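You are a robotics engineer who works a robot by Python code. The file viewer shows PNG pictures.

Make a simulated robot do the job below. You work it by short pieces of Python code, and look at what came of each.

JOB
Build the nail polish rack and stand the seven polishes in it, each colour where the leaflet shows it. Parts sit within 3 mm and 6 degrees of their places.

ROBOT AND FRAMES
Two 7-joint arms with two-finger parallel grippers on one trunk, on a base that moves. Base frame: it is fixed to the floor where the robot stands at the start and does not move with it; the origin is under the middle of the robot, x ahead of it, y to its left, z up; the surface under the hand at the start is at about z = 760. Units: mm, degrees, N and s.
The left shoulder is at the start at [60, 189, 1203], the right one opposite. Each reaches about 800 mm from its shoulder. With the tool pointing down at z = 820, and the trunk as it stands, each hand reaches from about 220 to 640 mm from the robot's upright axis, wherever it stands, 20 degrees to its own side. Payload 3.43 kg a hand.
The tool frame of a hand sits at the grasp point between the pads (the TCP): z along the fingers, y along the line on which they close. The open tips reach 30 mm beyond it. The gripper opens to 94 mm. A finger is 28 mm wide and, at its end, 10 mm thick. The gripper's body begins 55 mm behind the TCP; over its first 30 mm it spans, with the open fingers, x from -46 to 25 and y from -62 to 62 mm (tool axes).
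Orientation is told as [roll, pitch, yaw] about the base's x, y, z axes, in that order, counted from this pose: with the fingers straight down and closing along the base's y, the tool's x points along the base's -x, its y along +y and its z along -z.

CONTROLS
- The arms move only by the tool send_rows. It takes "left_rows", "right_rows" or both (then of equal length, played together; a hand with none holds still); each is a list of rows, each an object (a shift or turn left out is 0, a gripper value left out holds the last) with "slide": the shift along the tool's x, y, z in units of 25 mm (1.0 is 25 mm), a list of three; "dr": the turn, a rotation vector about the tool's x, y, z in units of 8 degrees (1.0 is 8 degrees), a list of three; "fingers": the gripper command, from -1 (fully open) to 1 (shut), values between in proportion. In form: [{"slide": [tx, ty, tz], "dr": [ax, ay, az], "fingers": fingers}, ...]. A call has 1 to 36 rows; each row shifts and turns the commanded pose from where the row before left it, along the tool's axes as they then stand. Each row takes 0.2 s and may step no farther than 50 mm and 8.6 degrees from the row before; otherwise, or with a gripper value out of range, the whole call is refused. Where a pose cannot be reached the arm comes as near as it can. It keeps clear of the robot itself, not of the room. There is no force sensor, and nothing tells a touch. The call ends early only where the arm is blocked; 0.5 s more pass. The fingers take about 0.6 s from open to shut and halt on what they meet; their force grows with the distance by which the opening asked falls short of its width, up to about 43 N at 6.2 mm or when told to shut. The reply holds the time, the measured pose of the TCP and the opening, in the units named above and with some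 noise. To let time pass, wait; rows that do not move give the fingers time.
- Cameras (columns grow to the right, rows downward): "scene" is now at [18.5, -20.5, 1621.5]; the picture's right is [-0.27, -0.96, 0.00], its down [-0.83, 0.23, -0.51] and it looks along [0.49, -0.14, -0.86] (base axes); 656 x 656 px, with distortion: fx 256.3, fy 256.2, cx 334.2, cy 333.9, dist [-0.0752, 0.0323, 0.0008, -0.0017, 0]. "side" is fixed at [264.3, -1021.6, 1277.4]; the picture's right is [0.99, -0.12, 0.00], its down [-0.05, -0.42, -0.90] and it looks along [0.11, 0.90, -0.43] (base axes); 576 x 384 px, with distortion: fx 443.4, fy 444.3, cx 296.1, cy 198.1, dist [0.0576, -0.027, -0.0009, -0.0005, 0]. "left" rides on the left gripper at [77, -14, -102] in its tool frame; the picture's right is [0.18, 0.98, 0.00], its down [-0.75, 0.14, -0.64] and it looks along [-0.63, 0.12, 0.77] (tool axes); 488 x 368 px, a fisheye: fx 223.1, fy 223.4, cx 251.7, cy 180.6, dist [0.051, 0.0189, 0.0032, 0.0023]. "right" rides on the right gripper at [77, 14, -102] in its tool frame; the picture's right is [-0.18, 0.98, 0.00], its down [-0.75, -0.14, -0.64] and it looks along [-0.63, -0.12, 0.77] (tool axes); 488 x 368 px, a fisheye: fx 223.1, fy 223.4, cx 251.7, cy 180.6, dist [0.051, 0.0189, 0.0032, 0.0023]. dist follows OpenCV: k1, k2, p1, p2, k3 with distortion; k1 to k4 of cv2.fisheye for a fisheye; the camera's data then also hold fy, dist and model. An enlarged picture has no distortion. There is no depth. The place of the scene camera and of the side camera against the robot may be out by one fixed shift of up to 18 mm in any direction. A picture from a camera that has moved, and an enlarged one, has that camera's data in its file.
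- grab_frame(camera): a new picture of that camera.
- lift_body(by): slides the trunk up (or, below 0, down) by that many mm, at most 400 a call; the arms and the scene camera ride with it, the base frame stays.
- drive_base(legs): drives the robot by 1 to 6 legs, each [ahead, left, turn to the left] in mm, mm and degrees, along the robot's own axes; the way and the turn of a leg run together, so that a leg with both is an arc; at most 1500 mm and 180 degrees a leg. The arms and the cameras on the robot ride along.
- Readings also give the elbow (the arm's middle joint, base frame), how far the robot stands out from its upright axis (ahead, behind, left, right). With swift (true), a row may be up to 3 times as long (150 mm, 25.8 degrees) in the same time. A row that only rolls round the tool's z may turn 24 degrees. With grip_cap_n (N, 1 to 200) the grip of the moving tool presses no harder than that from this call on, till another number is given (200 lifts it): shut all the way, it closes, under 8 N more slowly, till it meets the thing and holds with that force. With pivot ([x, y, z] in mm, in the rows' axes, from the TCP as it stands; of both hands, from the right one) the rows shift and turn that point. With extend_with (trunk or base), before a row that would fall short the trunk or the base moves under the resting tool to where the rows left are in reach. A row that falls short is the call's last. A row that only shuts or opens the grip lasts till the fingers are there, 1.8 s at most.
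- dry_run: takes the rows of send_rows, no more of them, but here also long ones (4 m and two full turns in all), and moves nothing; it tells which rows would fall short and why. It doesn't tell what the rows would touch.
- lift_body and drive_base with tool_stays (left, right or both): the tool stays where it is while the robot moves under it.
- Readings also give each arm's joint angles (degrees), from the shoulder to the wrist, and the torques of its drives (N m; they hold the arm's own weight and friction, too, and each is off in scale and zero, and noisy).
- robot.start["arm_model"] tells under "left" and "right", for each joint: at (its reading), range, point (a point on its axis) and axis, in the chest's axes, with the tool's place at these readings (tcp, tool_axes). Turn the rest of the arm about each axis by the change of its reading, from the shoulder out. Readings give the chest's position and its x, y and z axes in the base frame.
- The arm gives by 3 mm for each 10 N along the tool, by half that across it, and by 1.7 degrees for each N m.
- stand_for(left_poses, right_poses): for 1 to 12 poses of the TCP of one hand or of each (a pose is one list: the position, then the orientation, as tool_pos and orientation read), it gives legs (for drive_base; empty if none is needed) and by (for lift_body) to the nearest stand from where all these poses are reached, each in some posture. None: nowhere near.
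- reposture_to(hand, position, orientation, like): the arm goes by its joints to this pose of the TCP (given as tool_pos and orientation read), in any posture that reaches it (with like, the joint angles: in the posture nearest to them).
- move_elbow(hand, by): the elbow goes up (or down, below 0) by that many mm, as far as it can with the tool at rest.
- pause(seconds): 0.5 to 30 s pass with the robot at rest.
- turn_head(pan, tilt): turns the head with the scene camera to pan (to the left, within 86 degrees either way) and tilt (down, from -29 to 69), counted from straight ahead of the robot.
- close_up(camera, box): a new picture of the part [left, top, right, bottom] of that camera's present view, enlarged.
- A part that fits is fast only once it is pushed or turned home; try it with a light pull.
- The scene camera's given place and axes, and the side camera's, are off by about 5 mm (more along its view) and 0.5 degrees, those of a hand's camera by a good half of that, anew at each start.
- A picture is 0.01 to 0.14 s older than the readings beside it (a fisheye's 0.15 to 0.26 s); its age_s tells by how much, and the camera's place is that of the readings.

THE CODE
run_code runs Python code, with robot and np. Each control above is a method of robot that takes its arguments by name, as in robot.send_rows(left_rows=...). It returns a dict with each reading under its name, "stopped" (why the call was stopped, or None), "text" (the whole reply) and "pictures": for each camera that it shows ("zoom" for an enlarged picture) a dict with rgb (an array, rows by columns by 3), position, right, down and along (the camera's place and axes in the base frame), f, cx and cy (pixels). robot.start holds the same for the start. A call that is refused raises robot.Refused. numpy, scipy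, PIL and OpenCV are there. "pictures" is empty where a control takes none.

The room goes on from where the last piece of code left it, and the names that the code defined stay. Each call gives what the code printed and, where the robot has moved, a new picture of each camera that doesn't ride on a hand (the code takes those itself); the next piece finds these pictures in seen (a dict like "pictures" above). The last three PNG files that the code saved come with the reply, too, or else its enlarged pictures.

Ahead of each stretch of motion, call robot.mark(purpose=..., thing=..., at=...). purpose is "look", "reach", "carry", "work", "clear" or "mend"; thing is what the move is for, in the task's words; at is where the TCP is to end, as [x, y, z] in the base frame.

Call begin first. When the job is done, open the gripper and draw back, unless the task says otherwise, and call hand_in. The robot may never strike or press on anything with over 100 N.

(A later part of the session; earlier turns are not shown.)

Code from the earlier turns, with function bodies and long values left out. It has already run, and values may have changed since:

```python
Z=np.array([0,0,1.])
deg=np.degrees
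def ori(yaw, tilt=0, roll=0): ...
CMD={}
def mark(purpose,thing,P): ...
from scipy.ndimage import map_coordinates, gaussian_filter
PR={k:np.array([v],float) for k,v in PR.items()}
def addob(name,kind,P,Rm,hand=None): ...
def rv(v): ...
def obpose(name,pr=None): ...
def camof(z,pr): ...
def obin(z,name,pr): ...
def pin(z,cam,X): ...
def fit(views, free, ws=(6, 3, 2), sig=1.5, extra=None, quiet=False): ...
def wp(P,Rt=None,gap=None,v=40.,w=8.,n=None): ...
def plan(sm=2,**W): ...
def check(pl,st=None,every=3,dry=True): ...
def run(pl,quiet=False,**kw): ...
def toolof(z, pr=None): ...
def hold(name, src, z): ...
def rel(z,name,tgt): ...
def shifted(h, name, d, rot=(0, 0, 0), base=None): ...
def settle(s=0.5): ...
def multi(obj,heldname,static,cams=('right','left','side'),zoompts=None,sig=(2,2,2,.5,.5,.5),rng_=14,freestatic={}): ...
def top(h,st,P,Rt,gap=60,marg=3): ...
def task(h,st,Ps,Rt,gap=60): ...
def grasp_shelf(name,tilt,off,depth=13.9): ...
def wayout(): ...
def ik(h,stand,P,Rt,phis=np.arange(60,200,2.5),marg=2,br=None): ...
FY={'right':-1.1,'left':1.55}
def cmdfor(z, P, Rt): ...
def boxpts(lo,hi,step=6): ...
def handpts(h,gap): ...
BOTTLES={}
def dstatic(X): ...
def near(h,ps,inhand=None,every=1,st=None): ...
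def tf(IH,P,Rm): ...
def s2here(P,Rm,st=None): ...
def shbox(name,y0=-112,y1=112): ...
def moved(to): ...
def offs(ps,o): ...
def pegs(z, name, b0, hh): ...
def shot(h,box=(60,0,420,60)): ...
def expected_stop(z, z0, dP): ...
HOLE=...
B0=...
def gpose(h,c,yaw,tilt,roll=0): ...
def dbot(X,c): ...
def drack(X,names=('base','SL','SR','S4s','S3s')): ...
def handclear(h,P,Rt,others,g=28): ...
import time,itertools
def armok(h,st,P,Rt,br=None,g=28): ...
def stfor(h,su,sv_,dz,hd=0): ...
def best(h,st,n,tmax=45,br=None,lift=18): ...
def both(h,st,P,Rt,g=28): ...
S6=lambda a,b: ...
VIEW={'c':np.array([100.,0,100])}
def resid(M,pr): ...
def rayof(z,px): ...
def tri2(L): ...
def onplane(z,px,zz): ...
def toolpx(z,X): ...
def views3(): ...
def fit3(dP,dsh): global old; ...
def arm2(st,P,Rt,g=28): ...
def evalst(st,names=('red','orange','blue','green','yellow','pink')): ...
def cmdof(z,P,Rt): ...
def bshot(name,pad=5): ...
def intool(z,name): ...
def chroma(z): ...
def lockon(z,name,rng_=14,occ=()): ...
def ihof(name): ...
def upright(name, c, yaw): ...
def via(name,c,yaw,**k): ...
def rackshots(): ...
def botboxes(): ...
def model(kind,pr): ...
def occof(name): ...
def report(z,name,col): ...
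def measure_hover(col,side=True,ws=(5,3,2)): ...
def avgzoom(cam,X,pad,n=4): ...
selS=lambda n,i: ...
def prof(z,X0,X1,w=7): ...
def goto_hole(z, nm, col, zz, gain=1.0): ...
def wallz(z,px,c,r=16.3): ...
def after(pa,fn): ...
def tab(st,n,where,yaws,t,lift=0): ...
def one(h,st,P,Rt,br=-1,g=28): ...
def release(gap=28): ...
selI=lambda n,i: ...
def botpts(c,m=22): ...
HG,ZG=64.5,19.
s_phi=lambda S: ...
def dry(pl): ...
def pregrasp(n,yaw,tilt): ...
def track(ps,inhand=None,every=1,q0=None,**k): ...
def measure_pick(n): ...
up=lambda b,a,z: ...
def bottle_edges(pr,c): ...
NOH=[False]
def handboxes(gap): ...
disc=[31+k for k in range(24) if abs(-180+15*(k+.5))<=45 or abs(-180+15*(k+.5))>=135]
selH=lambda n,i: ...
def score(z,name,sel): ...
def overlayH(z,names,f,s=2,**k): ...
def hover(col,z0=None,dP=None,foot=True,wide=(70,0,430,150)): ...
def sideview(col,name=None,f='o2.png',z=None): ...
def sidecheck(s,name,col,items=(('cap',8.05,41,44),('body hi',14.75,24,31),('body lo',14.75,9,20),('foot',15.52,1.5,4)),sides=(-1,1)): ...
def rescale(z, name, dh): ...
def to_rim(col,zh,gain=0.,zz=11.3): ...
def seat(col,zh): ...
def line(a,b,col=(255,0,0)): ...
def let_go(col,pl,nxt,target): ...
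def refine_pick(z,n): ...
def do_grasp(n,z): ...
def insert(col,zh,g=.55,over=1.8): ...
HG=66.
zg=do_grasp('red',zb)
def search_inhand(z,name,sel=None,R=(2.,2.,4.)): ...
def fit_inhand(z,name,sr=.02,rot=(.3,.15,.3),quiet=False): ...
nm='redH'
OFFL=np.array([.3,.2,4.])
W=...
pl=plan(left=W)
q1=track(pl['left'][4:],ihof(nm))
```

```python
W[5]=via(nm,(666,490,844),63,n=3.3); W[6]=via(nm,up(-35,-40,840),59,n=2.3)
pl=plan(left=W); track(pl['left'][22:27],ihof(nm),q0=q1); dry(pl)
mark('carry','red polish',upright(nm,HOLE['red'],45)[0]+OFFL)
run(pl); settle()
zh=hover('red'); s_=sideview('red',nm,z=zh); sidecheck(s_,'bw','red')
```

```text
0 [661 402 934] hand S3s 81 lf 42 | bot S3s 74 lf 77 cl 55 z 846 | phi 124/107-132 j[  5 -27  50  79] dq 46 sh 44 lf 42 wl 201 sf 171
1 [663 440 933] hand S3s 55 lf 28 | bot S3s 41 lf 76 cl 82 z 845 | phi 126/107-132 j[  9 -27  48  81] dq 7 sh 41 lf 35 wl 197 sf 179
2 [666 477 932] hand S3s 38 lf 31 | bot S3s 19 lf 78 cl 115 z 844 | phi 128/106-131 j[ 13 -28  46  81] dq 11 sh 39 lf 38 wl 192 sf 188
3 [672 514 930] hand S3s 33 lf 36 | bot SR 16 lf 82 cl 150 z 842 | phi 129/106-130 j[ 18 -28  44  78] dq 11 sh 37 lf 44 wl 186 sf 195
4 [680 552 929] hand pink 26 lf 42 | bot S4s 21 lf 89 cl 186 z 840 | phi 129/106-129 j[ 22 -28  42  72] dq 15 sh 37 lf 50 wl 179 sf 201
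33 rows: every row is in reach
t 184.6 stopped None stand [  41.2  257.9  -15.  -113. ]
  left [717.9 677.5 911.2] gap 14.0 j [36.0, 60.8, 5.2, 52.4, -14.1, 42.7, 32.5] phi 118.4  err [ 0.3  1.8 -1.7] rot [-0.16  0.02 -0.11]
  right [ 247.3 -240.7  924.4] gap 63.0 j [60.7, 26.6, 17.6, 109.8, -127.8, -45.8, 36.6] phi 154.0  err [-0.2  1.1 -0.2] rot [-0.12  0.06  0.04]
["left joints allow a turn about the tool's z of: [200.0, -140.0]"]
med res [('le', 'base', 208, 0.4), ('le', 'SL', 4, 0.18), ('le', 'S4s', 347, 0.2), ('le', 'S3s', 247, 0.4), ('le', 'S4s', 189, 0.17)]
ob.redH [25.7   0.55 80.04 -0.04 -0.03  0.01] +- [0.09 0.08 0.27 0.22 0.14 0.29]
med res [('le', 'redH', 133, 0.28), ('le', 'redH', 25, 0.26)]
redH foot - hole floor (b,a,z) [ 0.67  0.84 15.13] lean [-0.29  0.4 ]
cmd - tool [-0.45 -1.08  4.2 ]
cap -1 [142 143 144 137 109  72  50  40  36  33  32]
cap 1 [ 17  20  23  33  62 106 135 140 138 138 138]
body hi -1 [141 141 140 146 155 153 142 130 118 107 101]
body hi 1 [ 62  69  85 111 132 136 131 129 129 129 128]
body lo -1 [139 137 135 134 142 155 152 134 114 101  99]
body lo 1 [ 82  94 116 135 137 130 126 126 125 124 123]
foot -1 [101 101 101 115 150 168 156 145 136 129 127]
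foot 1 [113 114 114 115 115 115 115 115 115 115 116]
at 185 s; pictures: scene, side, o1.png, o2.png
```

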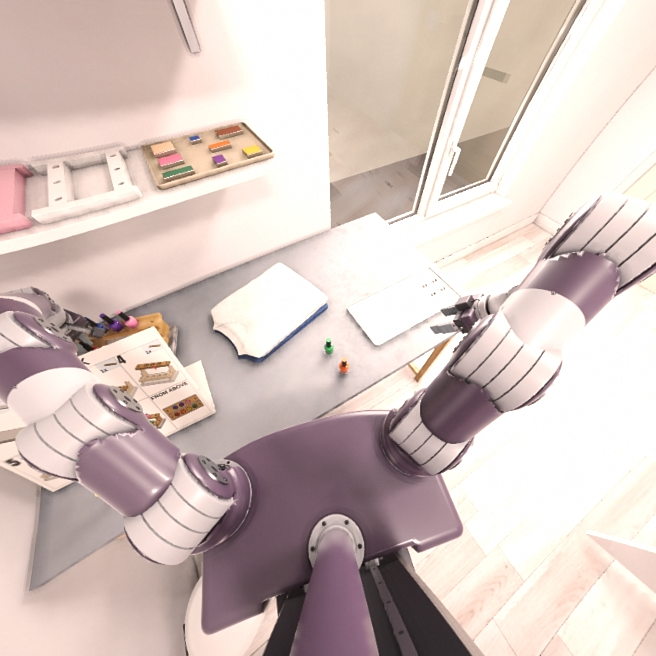

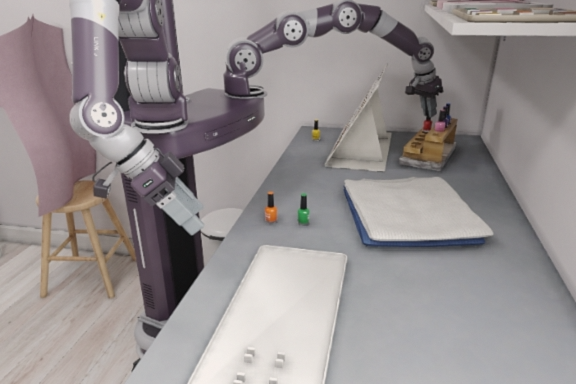

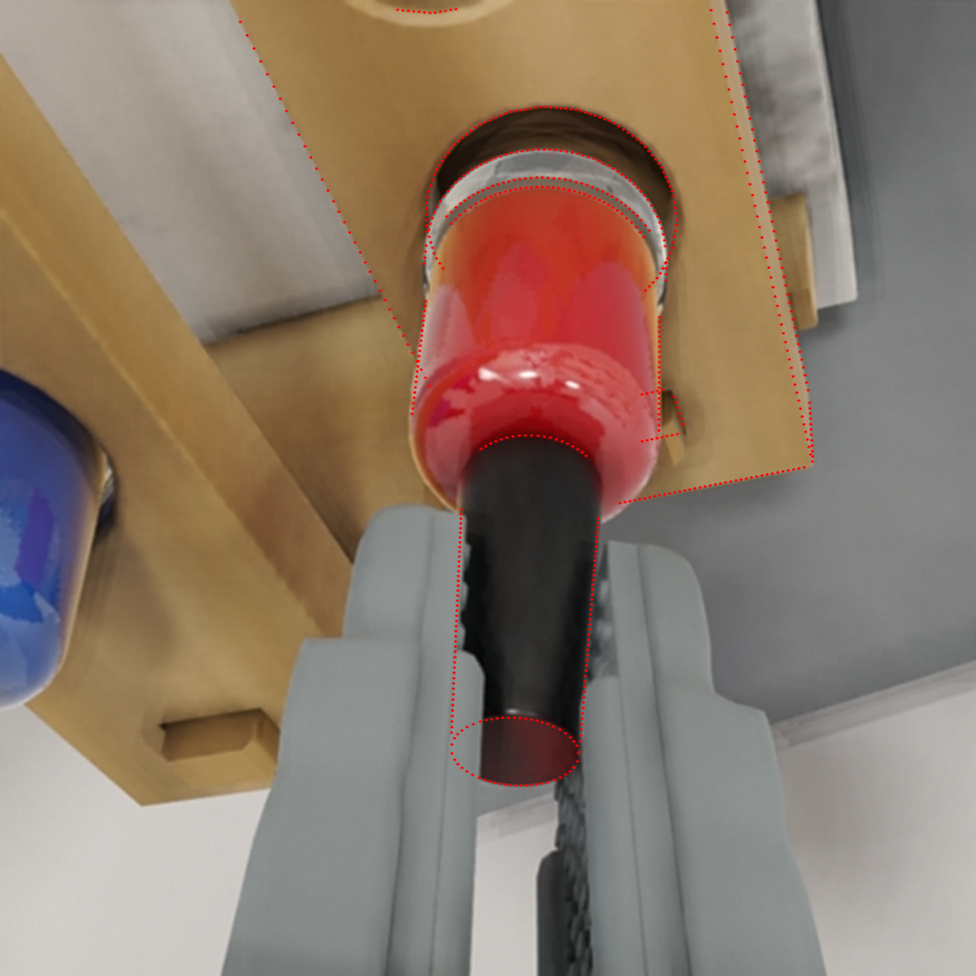

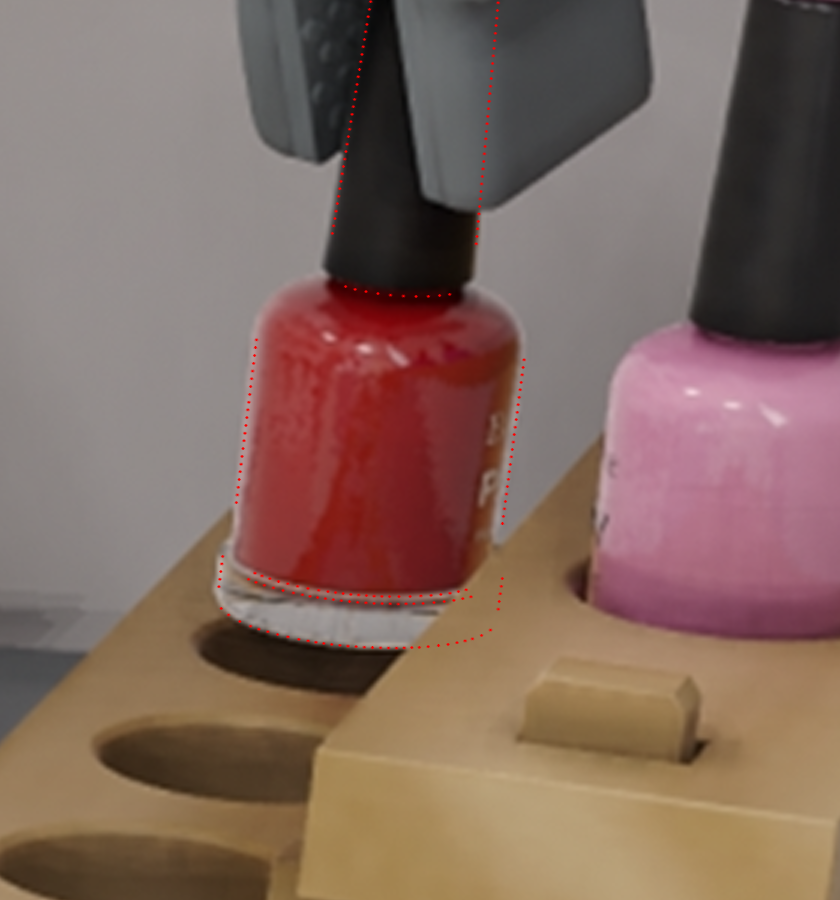

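```python
rescale(zh,nm,-.15)
dP=insert('red',zh,g=.6); zh=hover('red',zh,dP,foot=False); s_=sideview('red',nm,z=zh)
```

```text
["left joints allow a turn about the tool's z of: [200.0, -140.0]"]
t 186.7 stopped None stand [  40.9  257.7  -15.  -113. ]
  left [716.7 674.7 894.5] gap 14.0 j [35.9, 62.0, 6.0, 52.2, -14.7, 40.9, 33.4] phi 120.2  err [-0.4 -0.6 -1.3] rot [-0.09 -0.05 -0.11]
  right [ 247.2 -240.8  924.2] gap 63.0 j [60.7, 26.7, 17.6, 109.8, -127.7, -45.7, 36.6] phi 154.1  err [-0.3  0.9 -0.4] rot [-0.04  0.09  0.1 ]
med res [('le', 'base', 200, 0.36), ('le', 'SL', 6, 0.63), ('le', 'S4s', 340, 0.17), ('le', 'S3s', 212, 0.3), ('le', 'S4s', 235, 0.18)]
ob.redH [25.74  0.55 79.78 -0.04 -0.15  0.01] +- [0.26 0.15 0.35 0.31 0.34 0.39]
med res [('le', 'redH', 53, 0.35)]
redH foot - hole floor (b,a,z) [ 0.72  0.29 -0.26] lean [-0.3  -0.19]
cmd - tool [-0.78 -0.25  2.76]
at 187 s; pictures: scene, side, o1.png, o2.png
```

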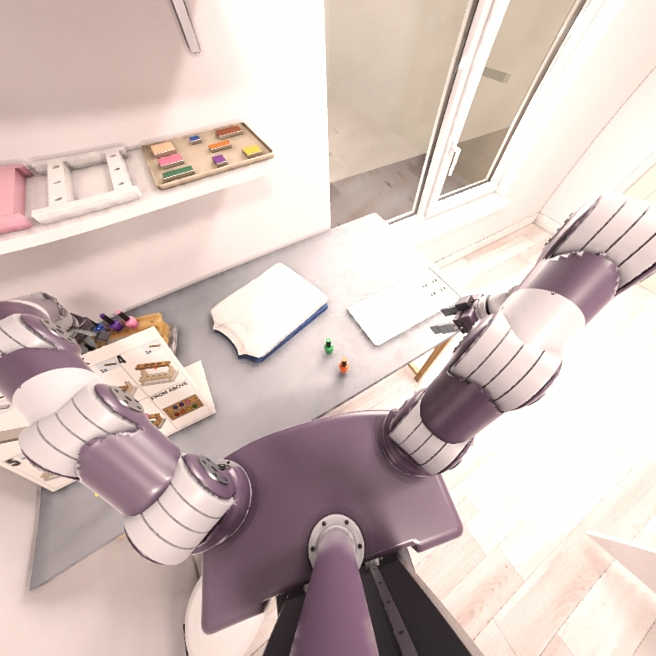

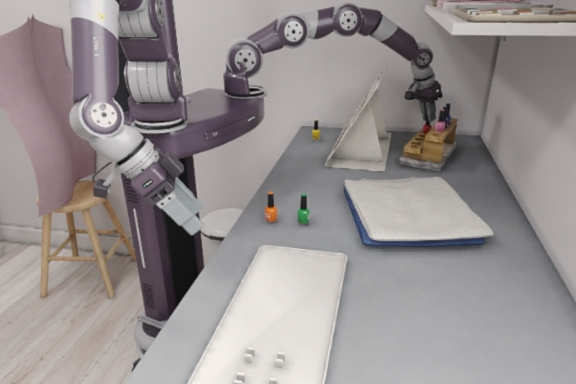

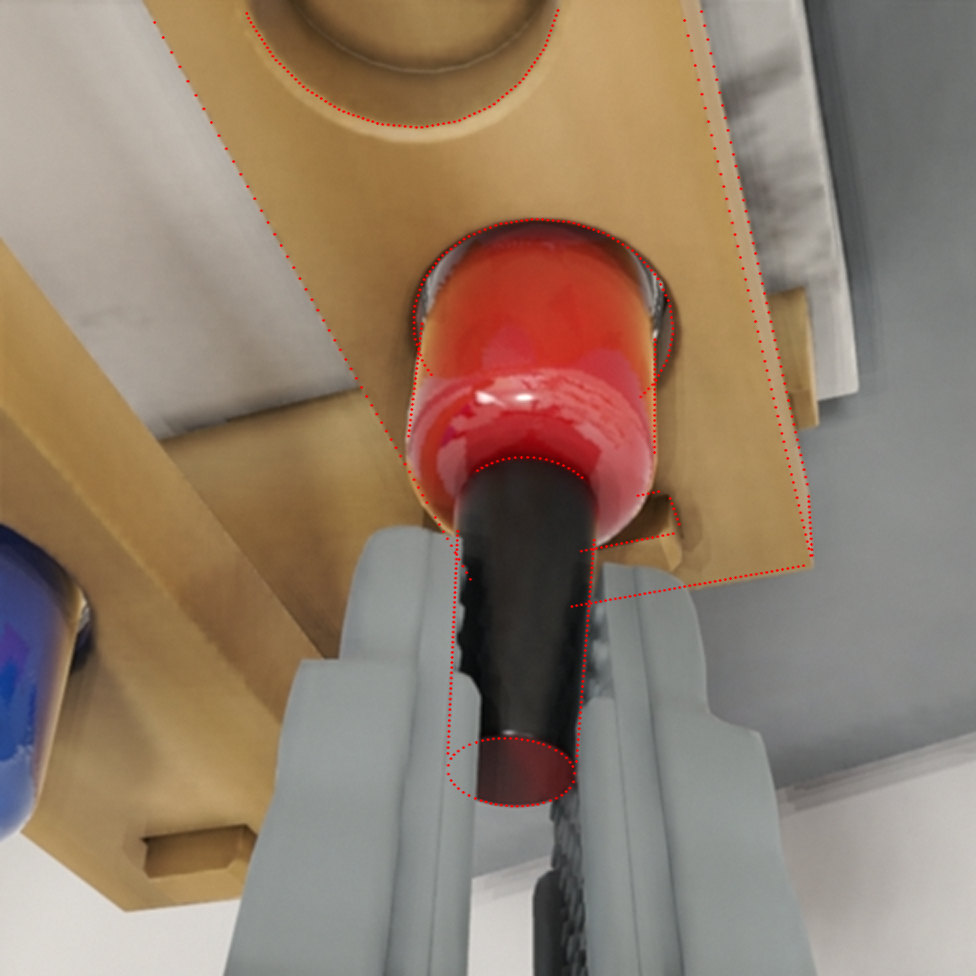

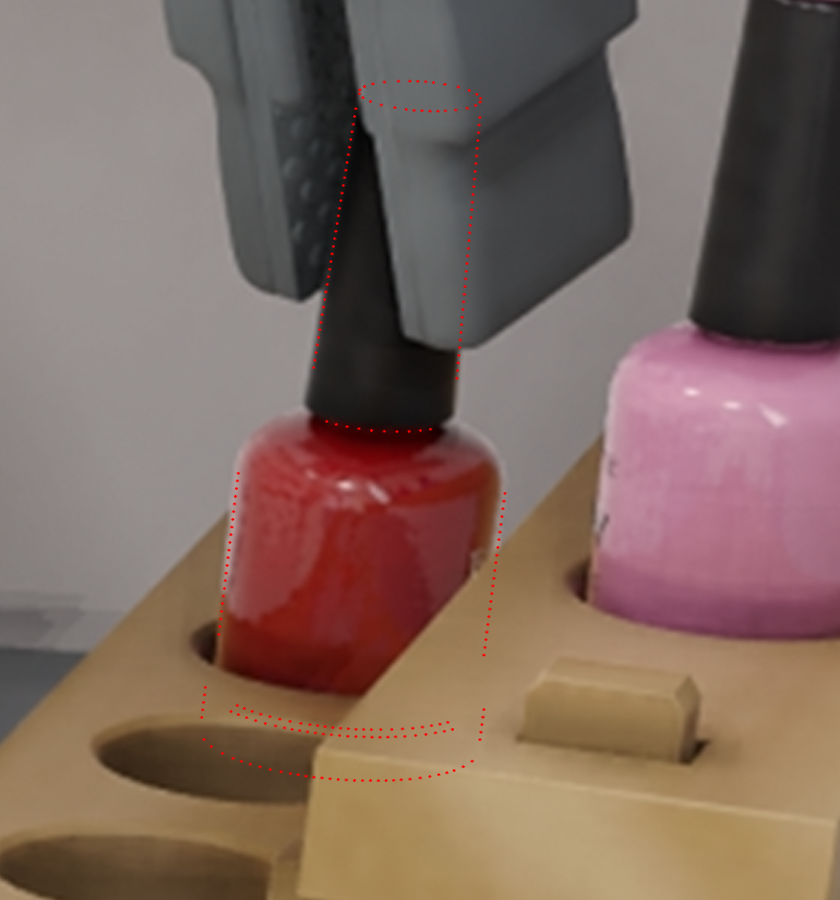

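```python
seat('red',zh)
Pp,Rp=pregrasp('orange',15,22)
P,Rt=CMD['left']
pl=after(release(25),lambda:plan(left=[wp(P-Rt[:,2]*24+Z*9,n=2.5),wp((690,620,932),ori(52,22),n=1.8),wp((668,500,932),ori(60,22),gap=34,n=3.1),wp((658,370,932),ori(52,22),n=3.2),wp((520,200,930),ori(34,22),gap=36,n=5.3),wp(Pp+[50,30,32],ori(19,22),n=4.8),wp(Pp,Rp,n=2.6)]))
track(pl['left']); Pg,Rg=gpose('left',B0['orange'],15,22); pd={'left':pl['left']+[(Pg+OFFL-Z*4,Rg,30)]}; check(pd,every=8)
```

```text
0 [717 675 896] hand red 0 lf 63 | phi 121/107-121 j[ 36 -15  40  34] dq 8 sh 60 lf 56 wl 146 sf 206
1 [716 675 899] hand red 1 lf 63 | phi 121/107-121 j[ 36 -15  40  34] dq 1 sh 58 lf 59 wl 147 sf 206
2 [715 673 908] hand red 3 lf 61 | phi 120/107-120 j[ 35 -15  41  34] dq 8 sh 52 lf 66 wl 149 sf 203
3 [712 669 920] hand red 4 lf 58 | phi 120/108-120 j[ 35 -15  41  35] dq 2 sh 42 lf 64 wl 153 sf 203
4 [705 655 927] hand red 14 lf 54 | phi 121/108-122 j[ 34 -17  41  39] dq 6 sh 35 lf 60 wl 160 sf 199
5 [695 630 931] hand red 30 lf 50 | phi 124/109-125 j[ 31 -20  39  47] dq 8 sh 34 lf 56 wl 168 sf 196
6 [686 598 932] hand purple 27 lf 43 | phi 127/108-128 j[ 28 -23  38  57] dq 9 sh 35 lf 51 wl 176 sf 195
7 [679 561 932] hand pink 23 lf 38 | phi 129/106-130 j[ 24 -26  39  66] dq 9 sh 37 lf 46 wl 182 sf 194
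8 [672 523 932] hand S3s 32 lf 33 | phi 131/107-132 j[ 19 -29  39  75] dq 8 sh 39 lf 41 wl 188 sf 196
9 [667 485 932] hand S3s 35 lf 29 | phi 132/107-133 j[ 14 -30  40  81] dq 5 sh 41 lf 37 wl 193 sf 196
10 [664 446 932] hand S3s 52 lf 26 | phi 133/107-133 j[ 10 -31  40  84] dq 4 sh 44 lf 34 wl 197 sf 199
11 [661 406 932] hand S3s 77 lf 38 | phi 133/107-134 j[  5 -31  41  86] dq 4 sh 48 lf 39 wl 202 sf 200
12 [651 369 932] hand S3s 108 lf 51 | phi 134/108-135 j[  1 -31  41  89] dq 4 sh 56 lf 53 wl 213 sf 201
13 [631 336 932] hand S3s 143 lf 59 | phi 136/108-137 j[ -4 -33  40  92] dq 4 sh 73 lf 58 wl 234 sf 197
14 [605 305 931] hand S3s 181 lf 75 | phi 138/110-140 j[ -8 -34  39  95] dq 5 sh 96 lf 72 wl 261 sf 190
15 [580 274 931] hand green 197 lf 102 | phi 140/113-142 j[-13 -35  38  98] dq 4 sh 121 lf 97 wl 289 sf 187
16 [555 243 931] hand green 170 lf 131 | phi 142/116-143 j[-18 -37  37 102] dq 5 sh 147 lf 127 wl 316 sf 186
17 [529 212 930] hand green 149 lf 161 | phi 143/117-144 j[-24 -37  37 104] dq 5 sh 174 lf 157 wl 344 sf 183
18 [499 184 929] hand green 136 lf 191 | phi 145/119-146 j[-30 -38  36 108] dq 6 sh 204 lf 188 wl 375 sf 185
19 [467 157 927] hand green 116 lf 222 | phi 146/120-147 j[-35 -39  36 111] dq 5 sh 237 lf 220 wl 385 sf 178
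20 [435 131 926] hand green 79 lf 254 | phi 147/121-147 j[-41 -39  36 115] dq 5 sh 265 lf 252 wl 385 sf 148
21 [402 104 924] hand green 54 lf 287 | phi 147/121-147 j[-47 -38  37 117] dq 5 sh 295 lf 286 wl 385 sf 120
22 [372  80 921] hand green 50 lf 318 | phi 147/120-147 j[-53 -37  38 119] dq 5 sh 325 lf 312 wl 385 sf 98
23 [347  62 914] hand orange 44 lf 339 | phi 147/120-147 j[-57 -37  39 120] dq 5 sh 351 lf 312 wl 385 sf 86
24 [328  50 902] hand orange 29 lf 354 | phi 148/121-148 j[-60 -37  39 122] dq 3 sh 375 lf 312 wl 385 sf 81
25 [314  42 893] hand orange 24 lf 364 | phi 149/122-149 j[-62 -37  38 124] dq 4 sh 392 lf 312 wl 385 sf 75
26 [309  39 890] hand orange 22 lf 368 | phi 149/122-149 j[-63 -37  38 124] dq 3 sh 398 lf 312 wl 385 sf 70
rows 28
0  | l [717 675 896] phi 107-120 j1,5,7 [ 36 -14  32] sh [65, 65, 61] lf 54 wl 146 dk 102 self 191 | arms 254
8  | l [672 523 932] phi 115-130 j1,5,7 [ 19 -25  70] sh [39, 39, 39] lf 41 wl 188 dk 139 self 164 | arms 254
16  | l [555 243 931] phi 122-142 j1,5,7 [-18 -30  93] sh [147, 147, 147] lf 127 wl 316 dk 137 self 145 | arms 243
24  | l [328  50 902] phi 130-147 j1,5,7 [-60 -32 115] sh [375, 375, 375] lf 312 wl 385 dk 109 self 81 | arms 88
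27  | l [317  41 844] phi 132-155 j1,5,7 [-62 -35 119] sh [413, 409, 401] lf 312 wl 385 dk 50 self 66 | arms 77
every row is in reach
at 187 s; pictures: scene, side
```

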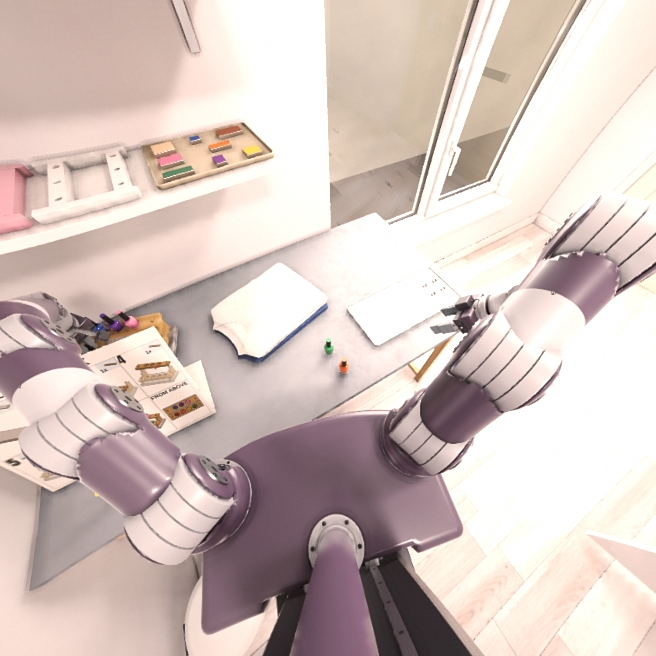

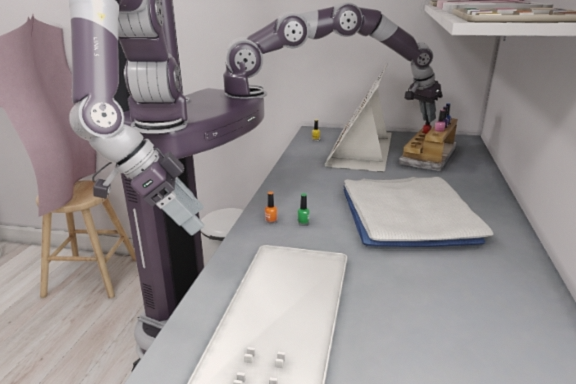

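```python
let_go('red',pl,'orange',Pg+OFFL)
zb=measure_pick('orange'); refine_pick(zb,'orange')
s_=sideview('red','red')
```

```text
["left joints allow a turn about the tool's z of: [200.0, -140.0]"]
t 193.7 stopped None stand [  39.9  255.2  -15.  -113.7]
  left [308.6  39.8 888.9] gap 35.8 j [-62.8, 27.2, 32.0, 85.9, -34.1, 41.0, 119.9] phi 145.1  err [-0.7  0.7 -1.1] rot [-0.22  0.46 -0.16]
  right [ 247.2 -241.9  925.8] gap 63.0 j [60.6, 26.5, 17.6, 110.0, -127.7, -45.6, 36.6] phi 154.1  err [-0.3 -0.1  1.2] rot [ 0.  -0.  -0.1]
["left joints allow a turn about the tool's z of: [290.0, -50.0]"]
ob.orange [324.66  45.51 757.93   0.02  -0.07   0.  ] +- [0.35 0.17 0.58 0.15 0.22 0.  ]
med res [('le', 'orange', 123, 0.6)]
orange scale 1.01 [324.66  45.51 757.93] vs guess [ 1.31  0.79 -2.07] tool-cmd [-2.74 -0.78 -0.92]
ob.orange [322.5   44.64 759.88   0.04  -0.07   0.  ] +- [0.25 0.13 0.43 0.12 0.17 0.  ]
med res [('le', 'orange', 146, 0.41)]
0.981 [322.5   44.64 759.88]
at 194 s; pictures: scene, side, o1.png, o2.png
```

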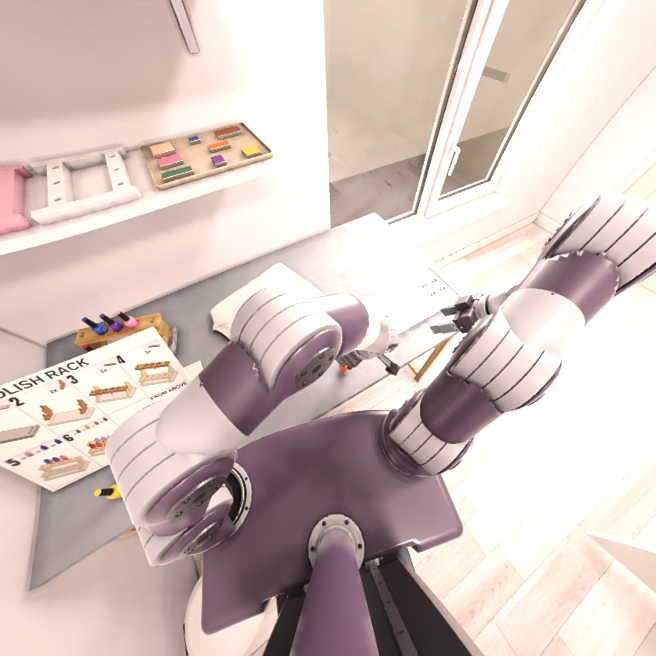

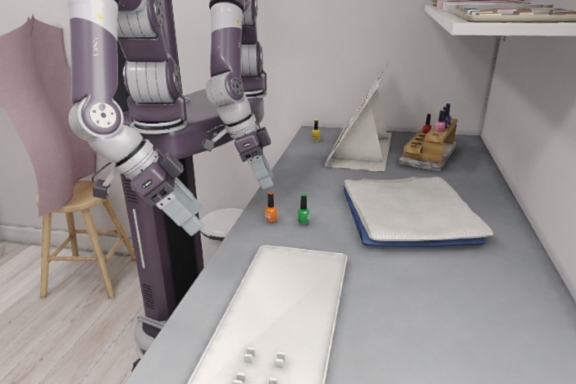

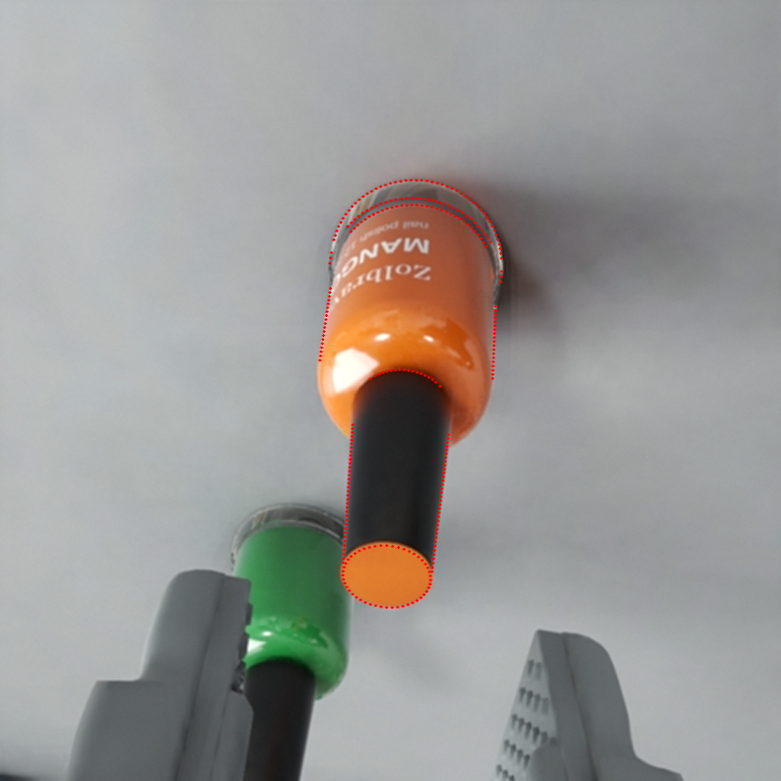

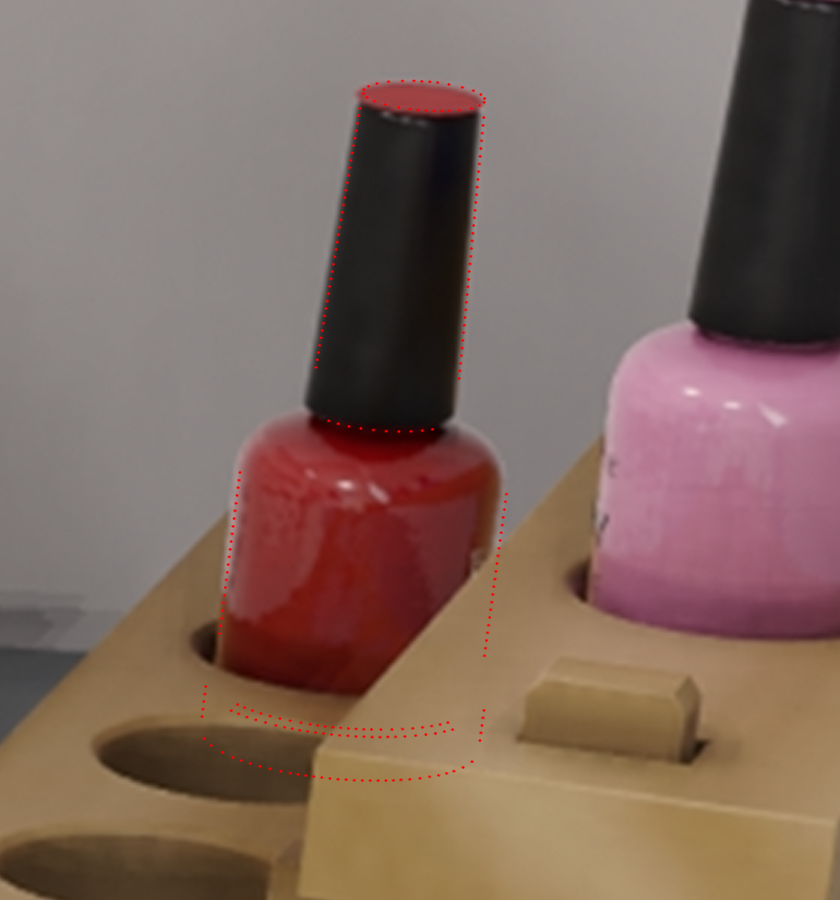

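```python
def do_grasp(n,z):
    c=obpose(n)[0]; Pt,Rt=toolof(z)
    R0=CMD['left'][1]; Pg=c+Z*HG-Rt@np.array([0,FY['left'],ZG])+(CMD['left'][0]-Pt); c0=CMD['left'][0].copy()
    pl=plan(sm=1,left=[wp(Pg+Z*9-R0[:,2]*4,R0,gap=32,n=1.8),wp(Pg,gap=28,n=1.2)])
    pl['left']+=[(Pg,R0,24.),(Pg,R0,0.)]
    mark('reach',n+' polish',Pg); run(pl,grip_cap_n=25); settle()
    zg=chroma(bshot(n,pad=8)); expected_stop(zg,z,Pg-c0); hold(n+'H',n,zg)
    print(fit_inhand(zg,n+'H'))
    print('cap in tool',*intool(zg,n+'H')); overlayH(zg,[n+'H'],'o1.png',s=1.6); BOTTLES.pop(n,None)
    return zg
zg=do_grasp('orange',zb); nm='orangeH'
W=[wp(CMD['left'][0]+[0,1,28],n=1.6),via(nm,(350,95,850),19,n=2.6),via(nm,(520,215,855),34,n=5.3),via(nm,(660,365,848),52,n=5.2),via(nm,(666,490,844),63,n=3.3),via(nm,up(-35,-45,839),58,n=2.2),via(nm,up(-32,5,833),48,n=1.9),via(nm,HOLE['orange']+Z*15.5,46,n=1.6)]
pl=plan(left=W); q1=track(pl['left'],ihof(nm)); dry(pl)
```

```text
t 196.6 stopped None stand [  39.9  255.1  -15.  -113.7]
  left [317.1  43.1 844.6] gap 14.1 j [-61.6, 32.3, 35.5, 82.8, -39.2, 36.3, 124.9] phi 150.6  err [-1.9  1.3  0.1] rot [-0.29  0.02 -0.03]
  right [ 247.3 -241.9  925.8] gap 63.0 j [60.6, 26.5, 17.6, 110.0, -127.7, -45.6, 36.6] phi 154.1  err [-0.2 -0.1  1.2] rot [ 0.  -0.  -0.1]
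["left joints allow a turn about the tool's z of: [300.0, -50.0]"]
orangeH in hand [24.28  2.   80.44] [ -2.71  21.36 -14.65]
ob.orangeH [24.41  1.67 79.69 -0.04 -0.    0.02] +- [0.1  0.1  0.29 0.22 0.14 0.29]
med res [('le', 'orangeH', 122, 0.37), ('le', 'orangeH', 23, 0.37)]
[-0.25  0.2  -0.8 ]
cap in tool [ 0.24  1.79 18.21] [-0.37  0.   -0.93]
0 [319  42 849] hand green 49 lf 353 | bot green 46 lf 369 cl 124 z 761 | phi 152/127-155 j[-61 -40  35 126] dq 12 sh 400 lf 312 wl 388 sf 70
1 [319  43 862] hand green 50 lf 354 | bot green 45 lf 368 cl 123 z 774 | phi 152/126-153 j[-61 -40  35 126] dq 8 sh 402 lf 312 wl 388 sf 76
2 [324  52 883] hand green 48 lf 350 | bot green 41 lf 360 cl 119 z 795 | phi 151/125-152 j[-60 -39  36 125] dq 5 sh 388 lf 312 wl 388 sf 74
3 [333  68 906] hand green 55 lf 338 | bot green 42 lf 344 cl 112 z 819 | phi 150/124-150 j[-58 -38  37 123] dq 6 sh 368 lf 312 wl 388 sf 69
4 [346  87 927] hand green 70 lf 322 | bot green 41 lf 325 cl 105 z 840 | phi 148/122-149 j[-55 -37  38 120] dq 6 sh 344 lf 312 wl 388 sf 70
5 [369 108 937] hand green 75 lf 298 | bot green 45 lf 302 cl 89 z 850 | phi 148/122-148 j[-51 -37  37 118] dq 7 sh 317 lf 296 wl 388 sf 87
6 [401 130 939] hand green 84 lf 268 | bot green 61 lf 276 cl 66 z 851 | phi 148/122-148 j[-45 -38  36 116] dq 5 sh 287 lf 266 wl 388 sf 115
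7 [432 152 940] hand green 106 lf 238 | bot green 88 lf 252 cl 52 z 852 | phi 147/121-147 j[-39 -38  36 113] dq 6 sh 258 lf 236 wl 388 sf 144
8 [464 174 941] hand green 136 lf 209 | bot green 121 lf 229 cl 51 z 853 | phi 146/120-146 j[-33 -38  36 110] dq 5 sh 230 lf 206 wl 388 sf 173
9 [496 197 941] hand green 153 lf 181 | bot green 156 lf 207 cl 52 z 854 | phi 145/118-145 j[-28 -38  35 106] dq 5 sh 202 lf 178 wl 378 sf 187
10 [526 222 941] hand green 163 lf 153 | bot green 193 lf 181 cl 52 z 854 | phi 144/117-144 j[-23 -37  35 103] dq 10 sh 171 lf 149 wl 346 sf 191
11 [553 249 940] hand green 181 lf 125 | bot green 230 lf 154 cl 51 z 853 | phi 142/115-142 j[-17 -36  36 100] dq 12 sh 143 lf 120 wl 317 sf 191
12 [580 277 939] hand green 206 lf 98 | bot S4s 217 lf 126 cl 49 z 851 | phi 140/112-140 j[-12 -34  37  97] dq 5 sh 116 lf 94 wl 288 sf 193
13 [607 306 938] hand S3s 183 lf 75 | bot S4s 182 lf 104 cl 48 z 850 | phi 138/108-138 j[ -8 -33  39  94] dq 4 sh 90 lf 72 wl 259 sf 198
14 [634 334 936] hand S3s 147 lf 63 | bot S3s 147 lf 91 cl 47 z 849 | phi 135/107-135 j[ -3 -31  41  90] dq 6 sh 66 lf 62 wl 230 sf 201
15 [653 365 935] hand S3s 113 lf 56 | bot S3s 111 lf 83 cl 45 z 847 | phi 133/107-133 j[  1 -30  42  88] dq 4 sh 50 lf 58 wl 210 sf 203
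16 [660 401 934] hand S3s 83 lf 43 | bot S3s 75 lf 77 cl 54 z 846 | phi 133/107-133 j[  5 -30  42  87] dq 12 sh 44 lf 43 wl 201 sf 205
17 [662 438 933] hand S3s 56 lf 28 | bot S3s 42 lf 76 cl 81 z 845 | phi 133/107-133 j[  9 -30  42  86] dq 4 sh 42 lf 34 wl 198 sf 204
18 [665 475 931] hand S3s 38 lf 29 | bot S3s 20 lf 77 cl 114 z 844 | phi 132/107-132 j[ 14 -29  42  84] dq 13 sh 40 lf 37 wl 194 sf 200
19 [671 513 929] hand S3s 32 lf 34 | bot SR 15 lf 82 cl 149 z 842 | phi 131/107-131 j[ 18 -28  41  79] dq 5 sh 39 lf 41 wl 188 sf 199
20 [679 549 927] hand pink 26 lf 39 | bot S4s 20 lf 88 cl 183 z 839 | phi 130/106-130 j[ 22 -27  40  71] dq 7 sh 39 lf 47 wl 181 sf 199
21 [687 580 924] hand pink 31 lf 45 | bot S4s 18 lf 95 cl 213 z 837 | phi 129/106-129 j[ 26 -25  38  62] dq 9 sh 40 lf 54 wl 175 sf 201
22 [694 604 921] hand purple 23 lf 51 | bot S4s 14 lf 101 cl 236 z 833 | phi 127/110-127 j[ 29 -21  37  52] dq 10 sh 43 lf 57 wl 169 sf 200
23 [700 620 917] hand purple 25 lf 51 | bot S4s 10 lf 106 cl 252 z 829 | phi 126/109-126 j[ 31 -19  37  45] dq 6 sh 46 lf 57 wl 165 sf 201
24 [703 629 914] hand red 19 lf 52 | bot S4s 7 lf 108 cl 260 z 826 | phi 125/108-125 j[ 32 -17  37  42] dq 4 sh 49 lf 58 wl 162 sf 200
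25 [704 631 912] hand red 16 lf 53 | bot S4s 5 lf 109 cl 262 z 825 | phi 125/108-125 j[ 32 -17  37  41] dq 2 sh 50 lf 59 wl 162 sf 201
26 rows: every row is in reach
at 197 s; pictures: scene, side, o1.png
```

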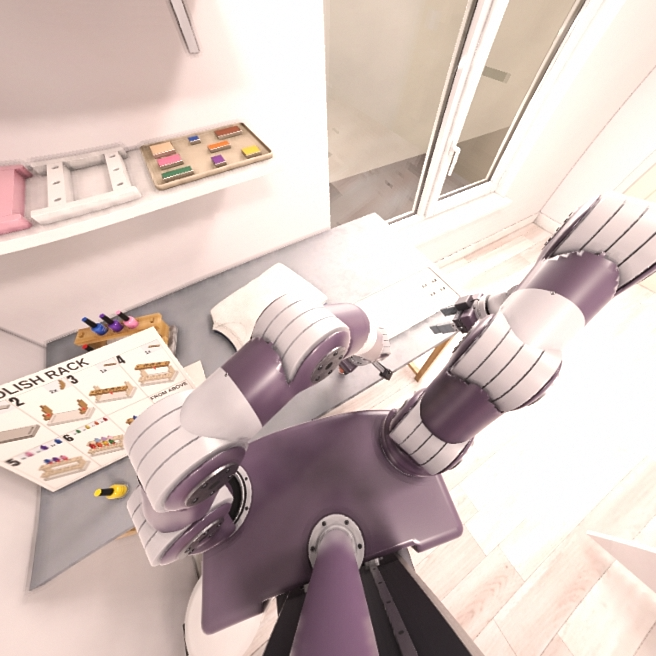

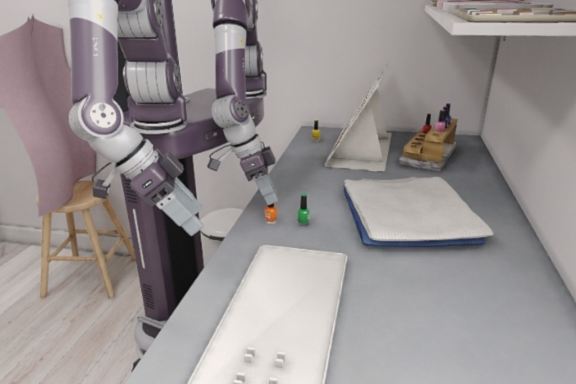

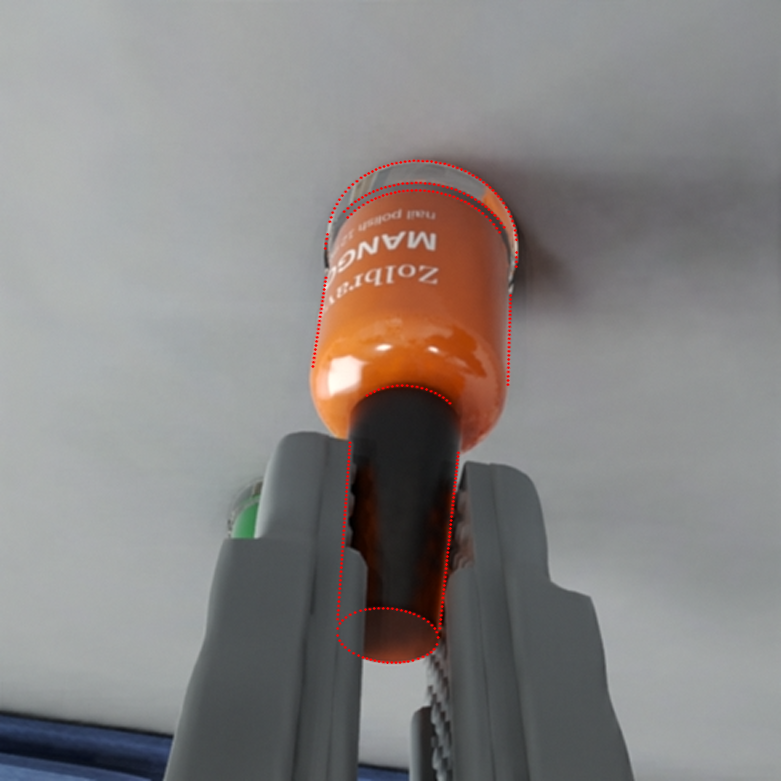

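```python
OFFL=np.array([-.3,-.7,4.2])
W=[wp(CMD['left'][0]+[0,1,28],n=1.6),via(nm,(350,95,850),19,n=2.6),via(nm,(520,215,855),34,n=5.3),via(nm,(660,365,848),52,n=5.2),via(nm,(666,490,844),63,n=3.3),via(nm,up(-35,-45,839),58,n=2.2),via(nm,up(-32,5,833),48,n=1.9),via(nm,HOLE['orange']+Z*15.5,46,n=1.6)]
pl=plan(left=W)
mark('carry','orange polish',upright(nm,HOLE['orange'],46)[0]+OFFL)
run(pl); settle()
zh=hover('orange'); s_=sideview('orange',nm,z=zh); sidecheck(s_,'bw','orange')
```

```text
t 202.9 stopped None stand [  41.7  257.   -15.  -113.6]
  left [704.9 631.7 908.9] gap 14.1 j [32.2, 51.1, 14.5, 58.4, -16.0, 38.3, 40.1] phi 124.0  err [ 1.3  1.1 -3.6] rot [-0.37 -0.04  0.21]
  right [ 248.6 -241.1  925.4] gap 63.0 j [60.7, 26.6, 17.6, 109.8, -127.8, -45.8, 36.6] phi 154.0  err [1.1 0.7 0.8] rot [-0.04  0.09  0.  ]
["left joints allow a turn about the tool's z of: [210.0, -130.0]"]
med res [('le', 'base', 232, 0.36), ('le', 'SL', 2, 0.77), ('le', 'SR', 43, 0.39), ('le', 'S4s', 355, 0.33), ('le', 'S3s', 197, 0.38), ('le', 'S4s', 262, 0.21)]
ob.orangeH [24.47  1.71 79.4  -0.   -0.01  0.  ] +- [0.09 0.08 0.29 0.21 0.14 0.29]
med res [('le', 'orangeH', 127, 0.26), ('le', 'orangeH', 22, 0.55)]
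orangeH foot - hole floor (b,a,z) [ 0.97 -0.05 14.94] lean [-0.3   0.38]
cmd - tool [-1.13 -1.12  4.95]
cap -1 [145 145 145 146 147 141 113  75  51  41  37]
cap 1 [13 14 16 18 22 36 53 44 22 12 12]
body hi -1 [143 143 143 142 145 157 166 160 147 136 129]
body hi 1 [ 78  78  76  81  97 109  93  58  41  44  46]
body lo -1 [132 131 131 129 129 136 148 148 140 134 130]
body lo 1 [ 74  78  90 103 100  74  48  44  52  59  64]
foot -1 [100  99  98 100 122 154 167 157 146 140 137]
foot 1 [124 124 124 125 125 126 127 127 128 129 129]
at 203 s; pictures: scene, side, o1.png, o2.png
```

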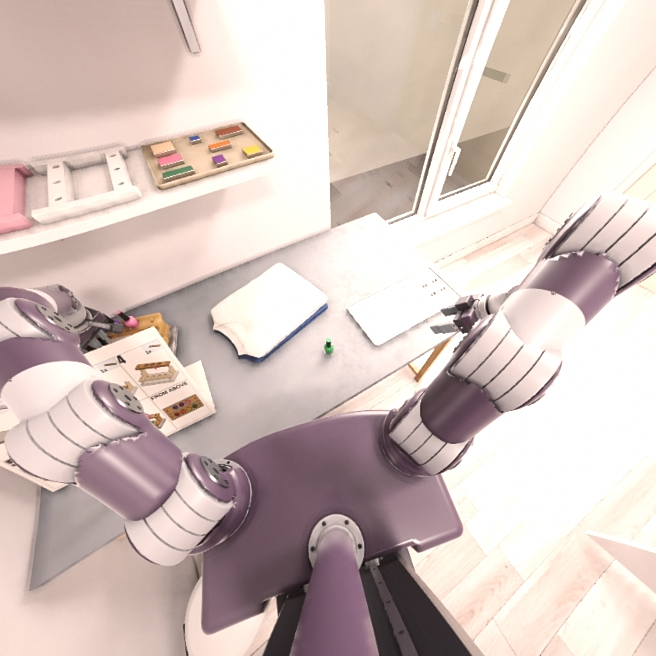

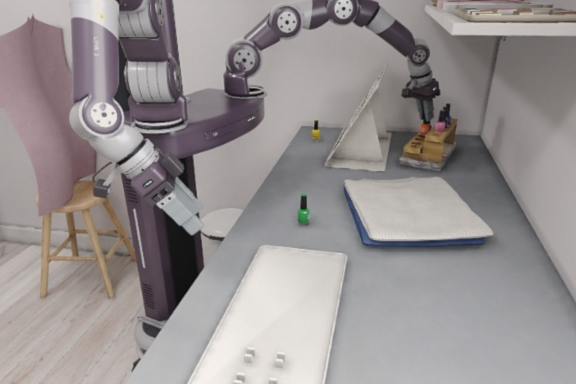

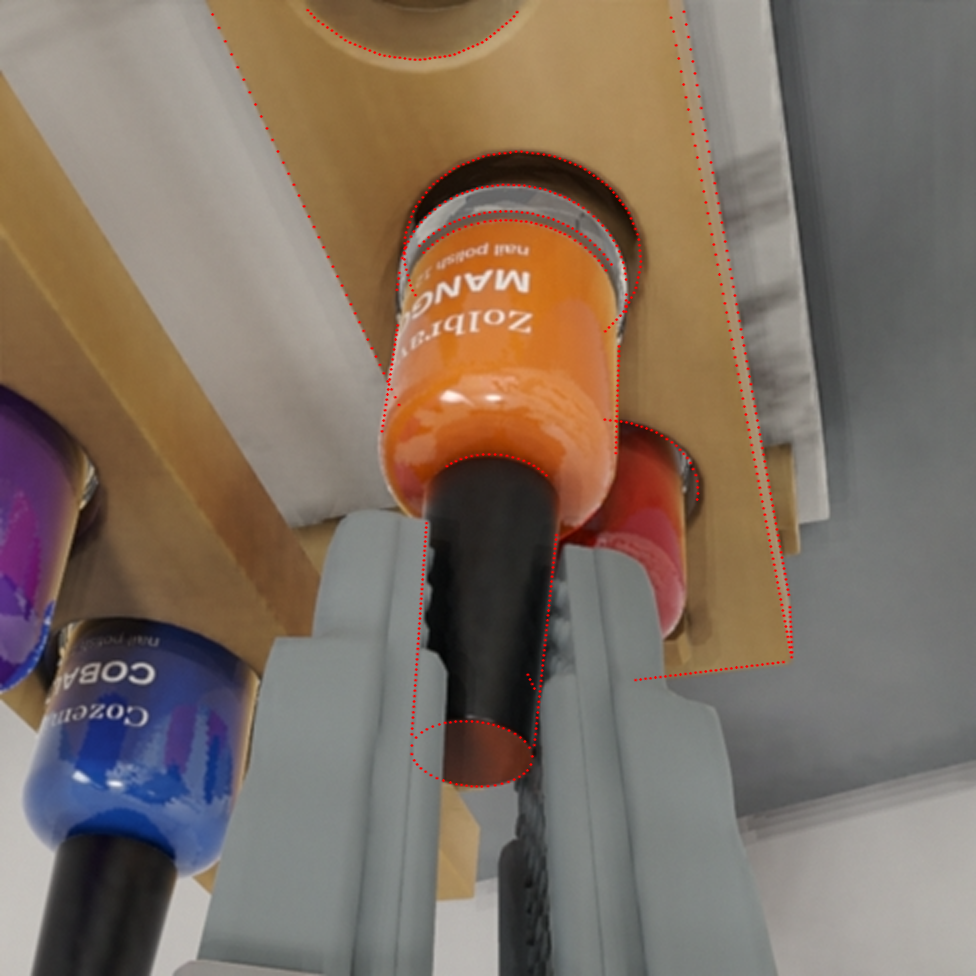

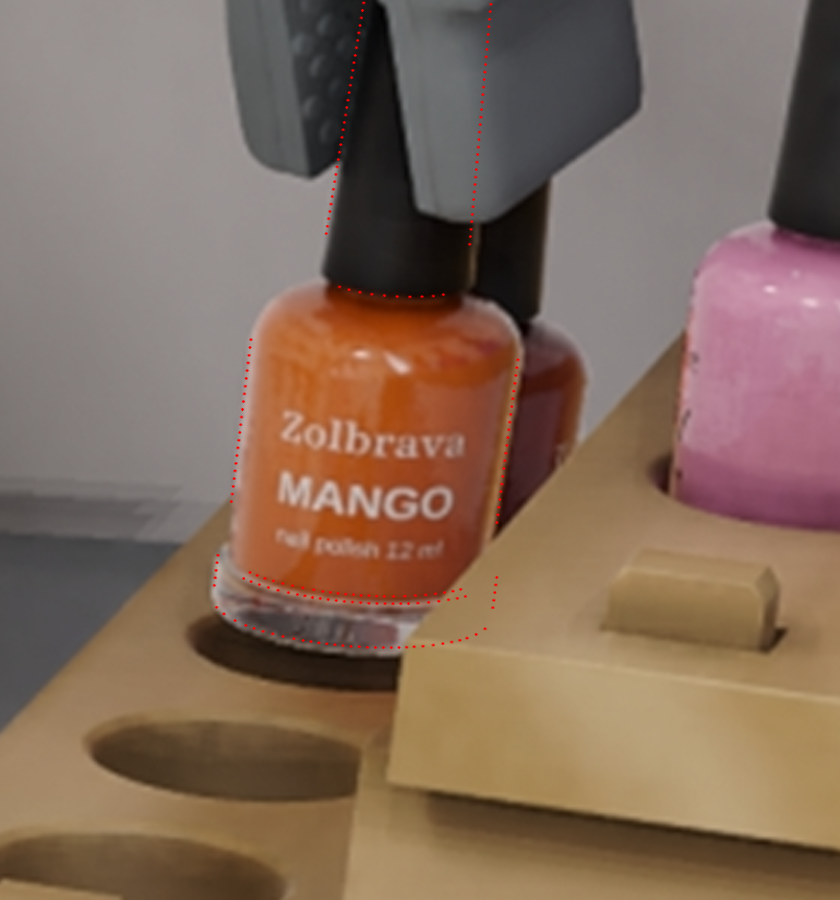

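```python
rescale(zh,nm,.3)
dP=insert('orange',zh,g=.85); zh=hover('orange',zh,dP,foot=False); s_=sideview('orange',nm,z=zh)
```

```text
["left joints allow a turn about the tool's z of: [210.0, -130.0]"]
t 205.1 stopped None stand [  41.5  257.   -15.  -113.6]
  left [703.4 632.5 894.6] gap 14.1 j [32.3, 52.0, 15.4, 58.4, -16.8, 36.4, 41.0] phi 125.8  err [ 0.8  1.8 -1.5] rot [-0.3  -0.11  0.21]
  right [ 248.5 -241.   925.3] gap 63.0 j [60.7, 26.6, 17.6, 109.8, -127.8, -45.7, 36.6] phi 154.0  err [1.  0.8 0.7] rot [-0.04  0.09  0.  ]
med res [('le', 'base', 233, 0.39), ('le', 'SL', 3, 0.05), ('le', 'SR', 53, 0.36), ('le', 'S4s', 367, 0.28), ('le', 'S3s', 179, 0.35), ('le', 'S4s', 273, 0.22)]
ob.orangeH [24.14  1.7  79.74 -0.01 -0.06  0.  ] +- [0.26 0.15 0.37 0.31 0.34 0.39]
med res [('le', 'orangeH', 50, 0.42)]
orangeH foot - hole floor (b,a,z) [-0.21  0.08  0.14] lean [-0.35  0.19]
cmd - tool [-0.57 -1.03  3.2 ]
at 205 s; pictures: scene, side, o1.png, o2.png
```

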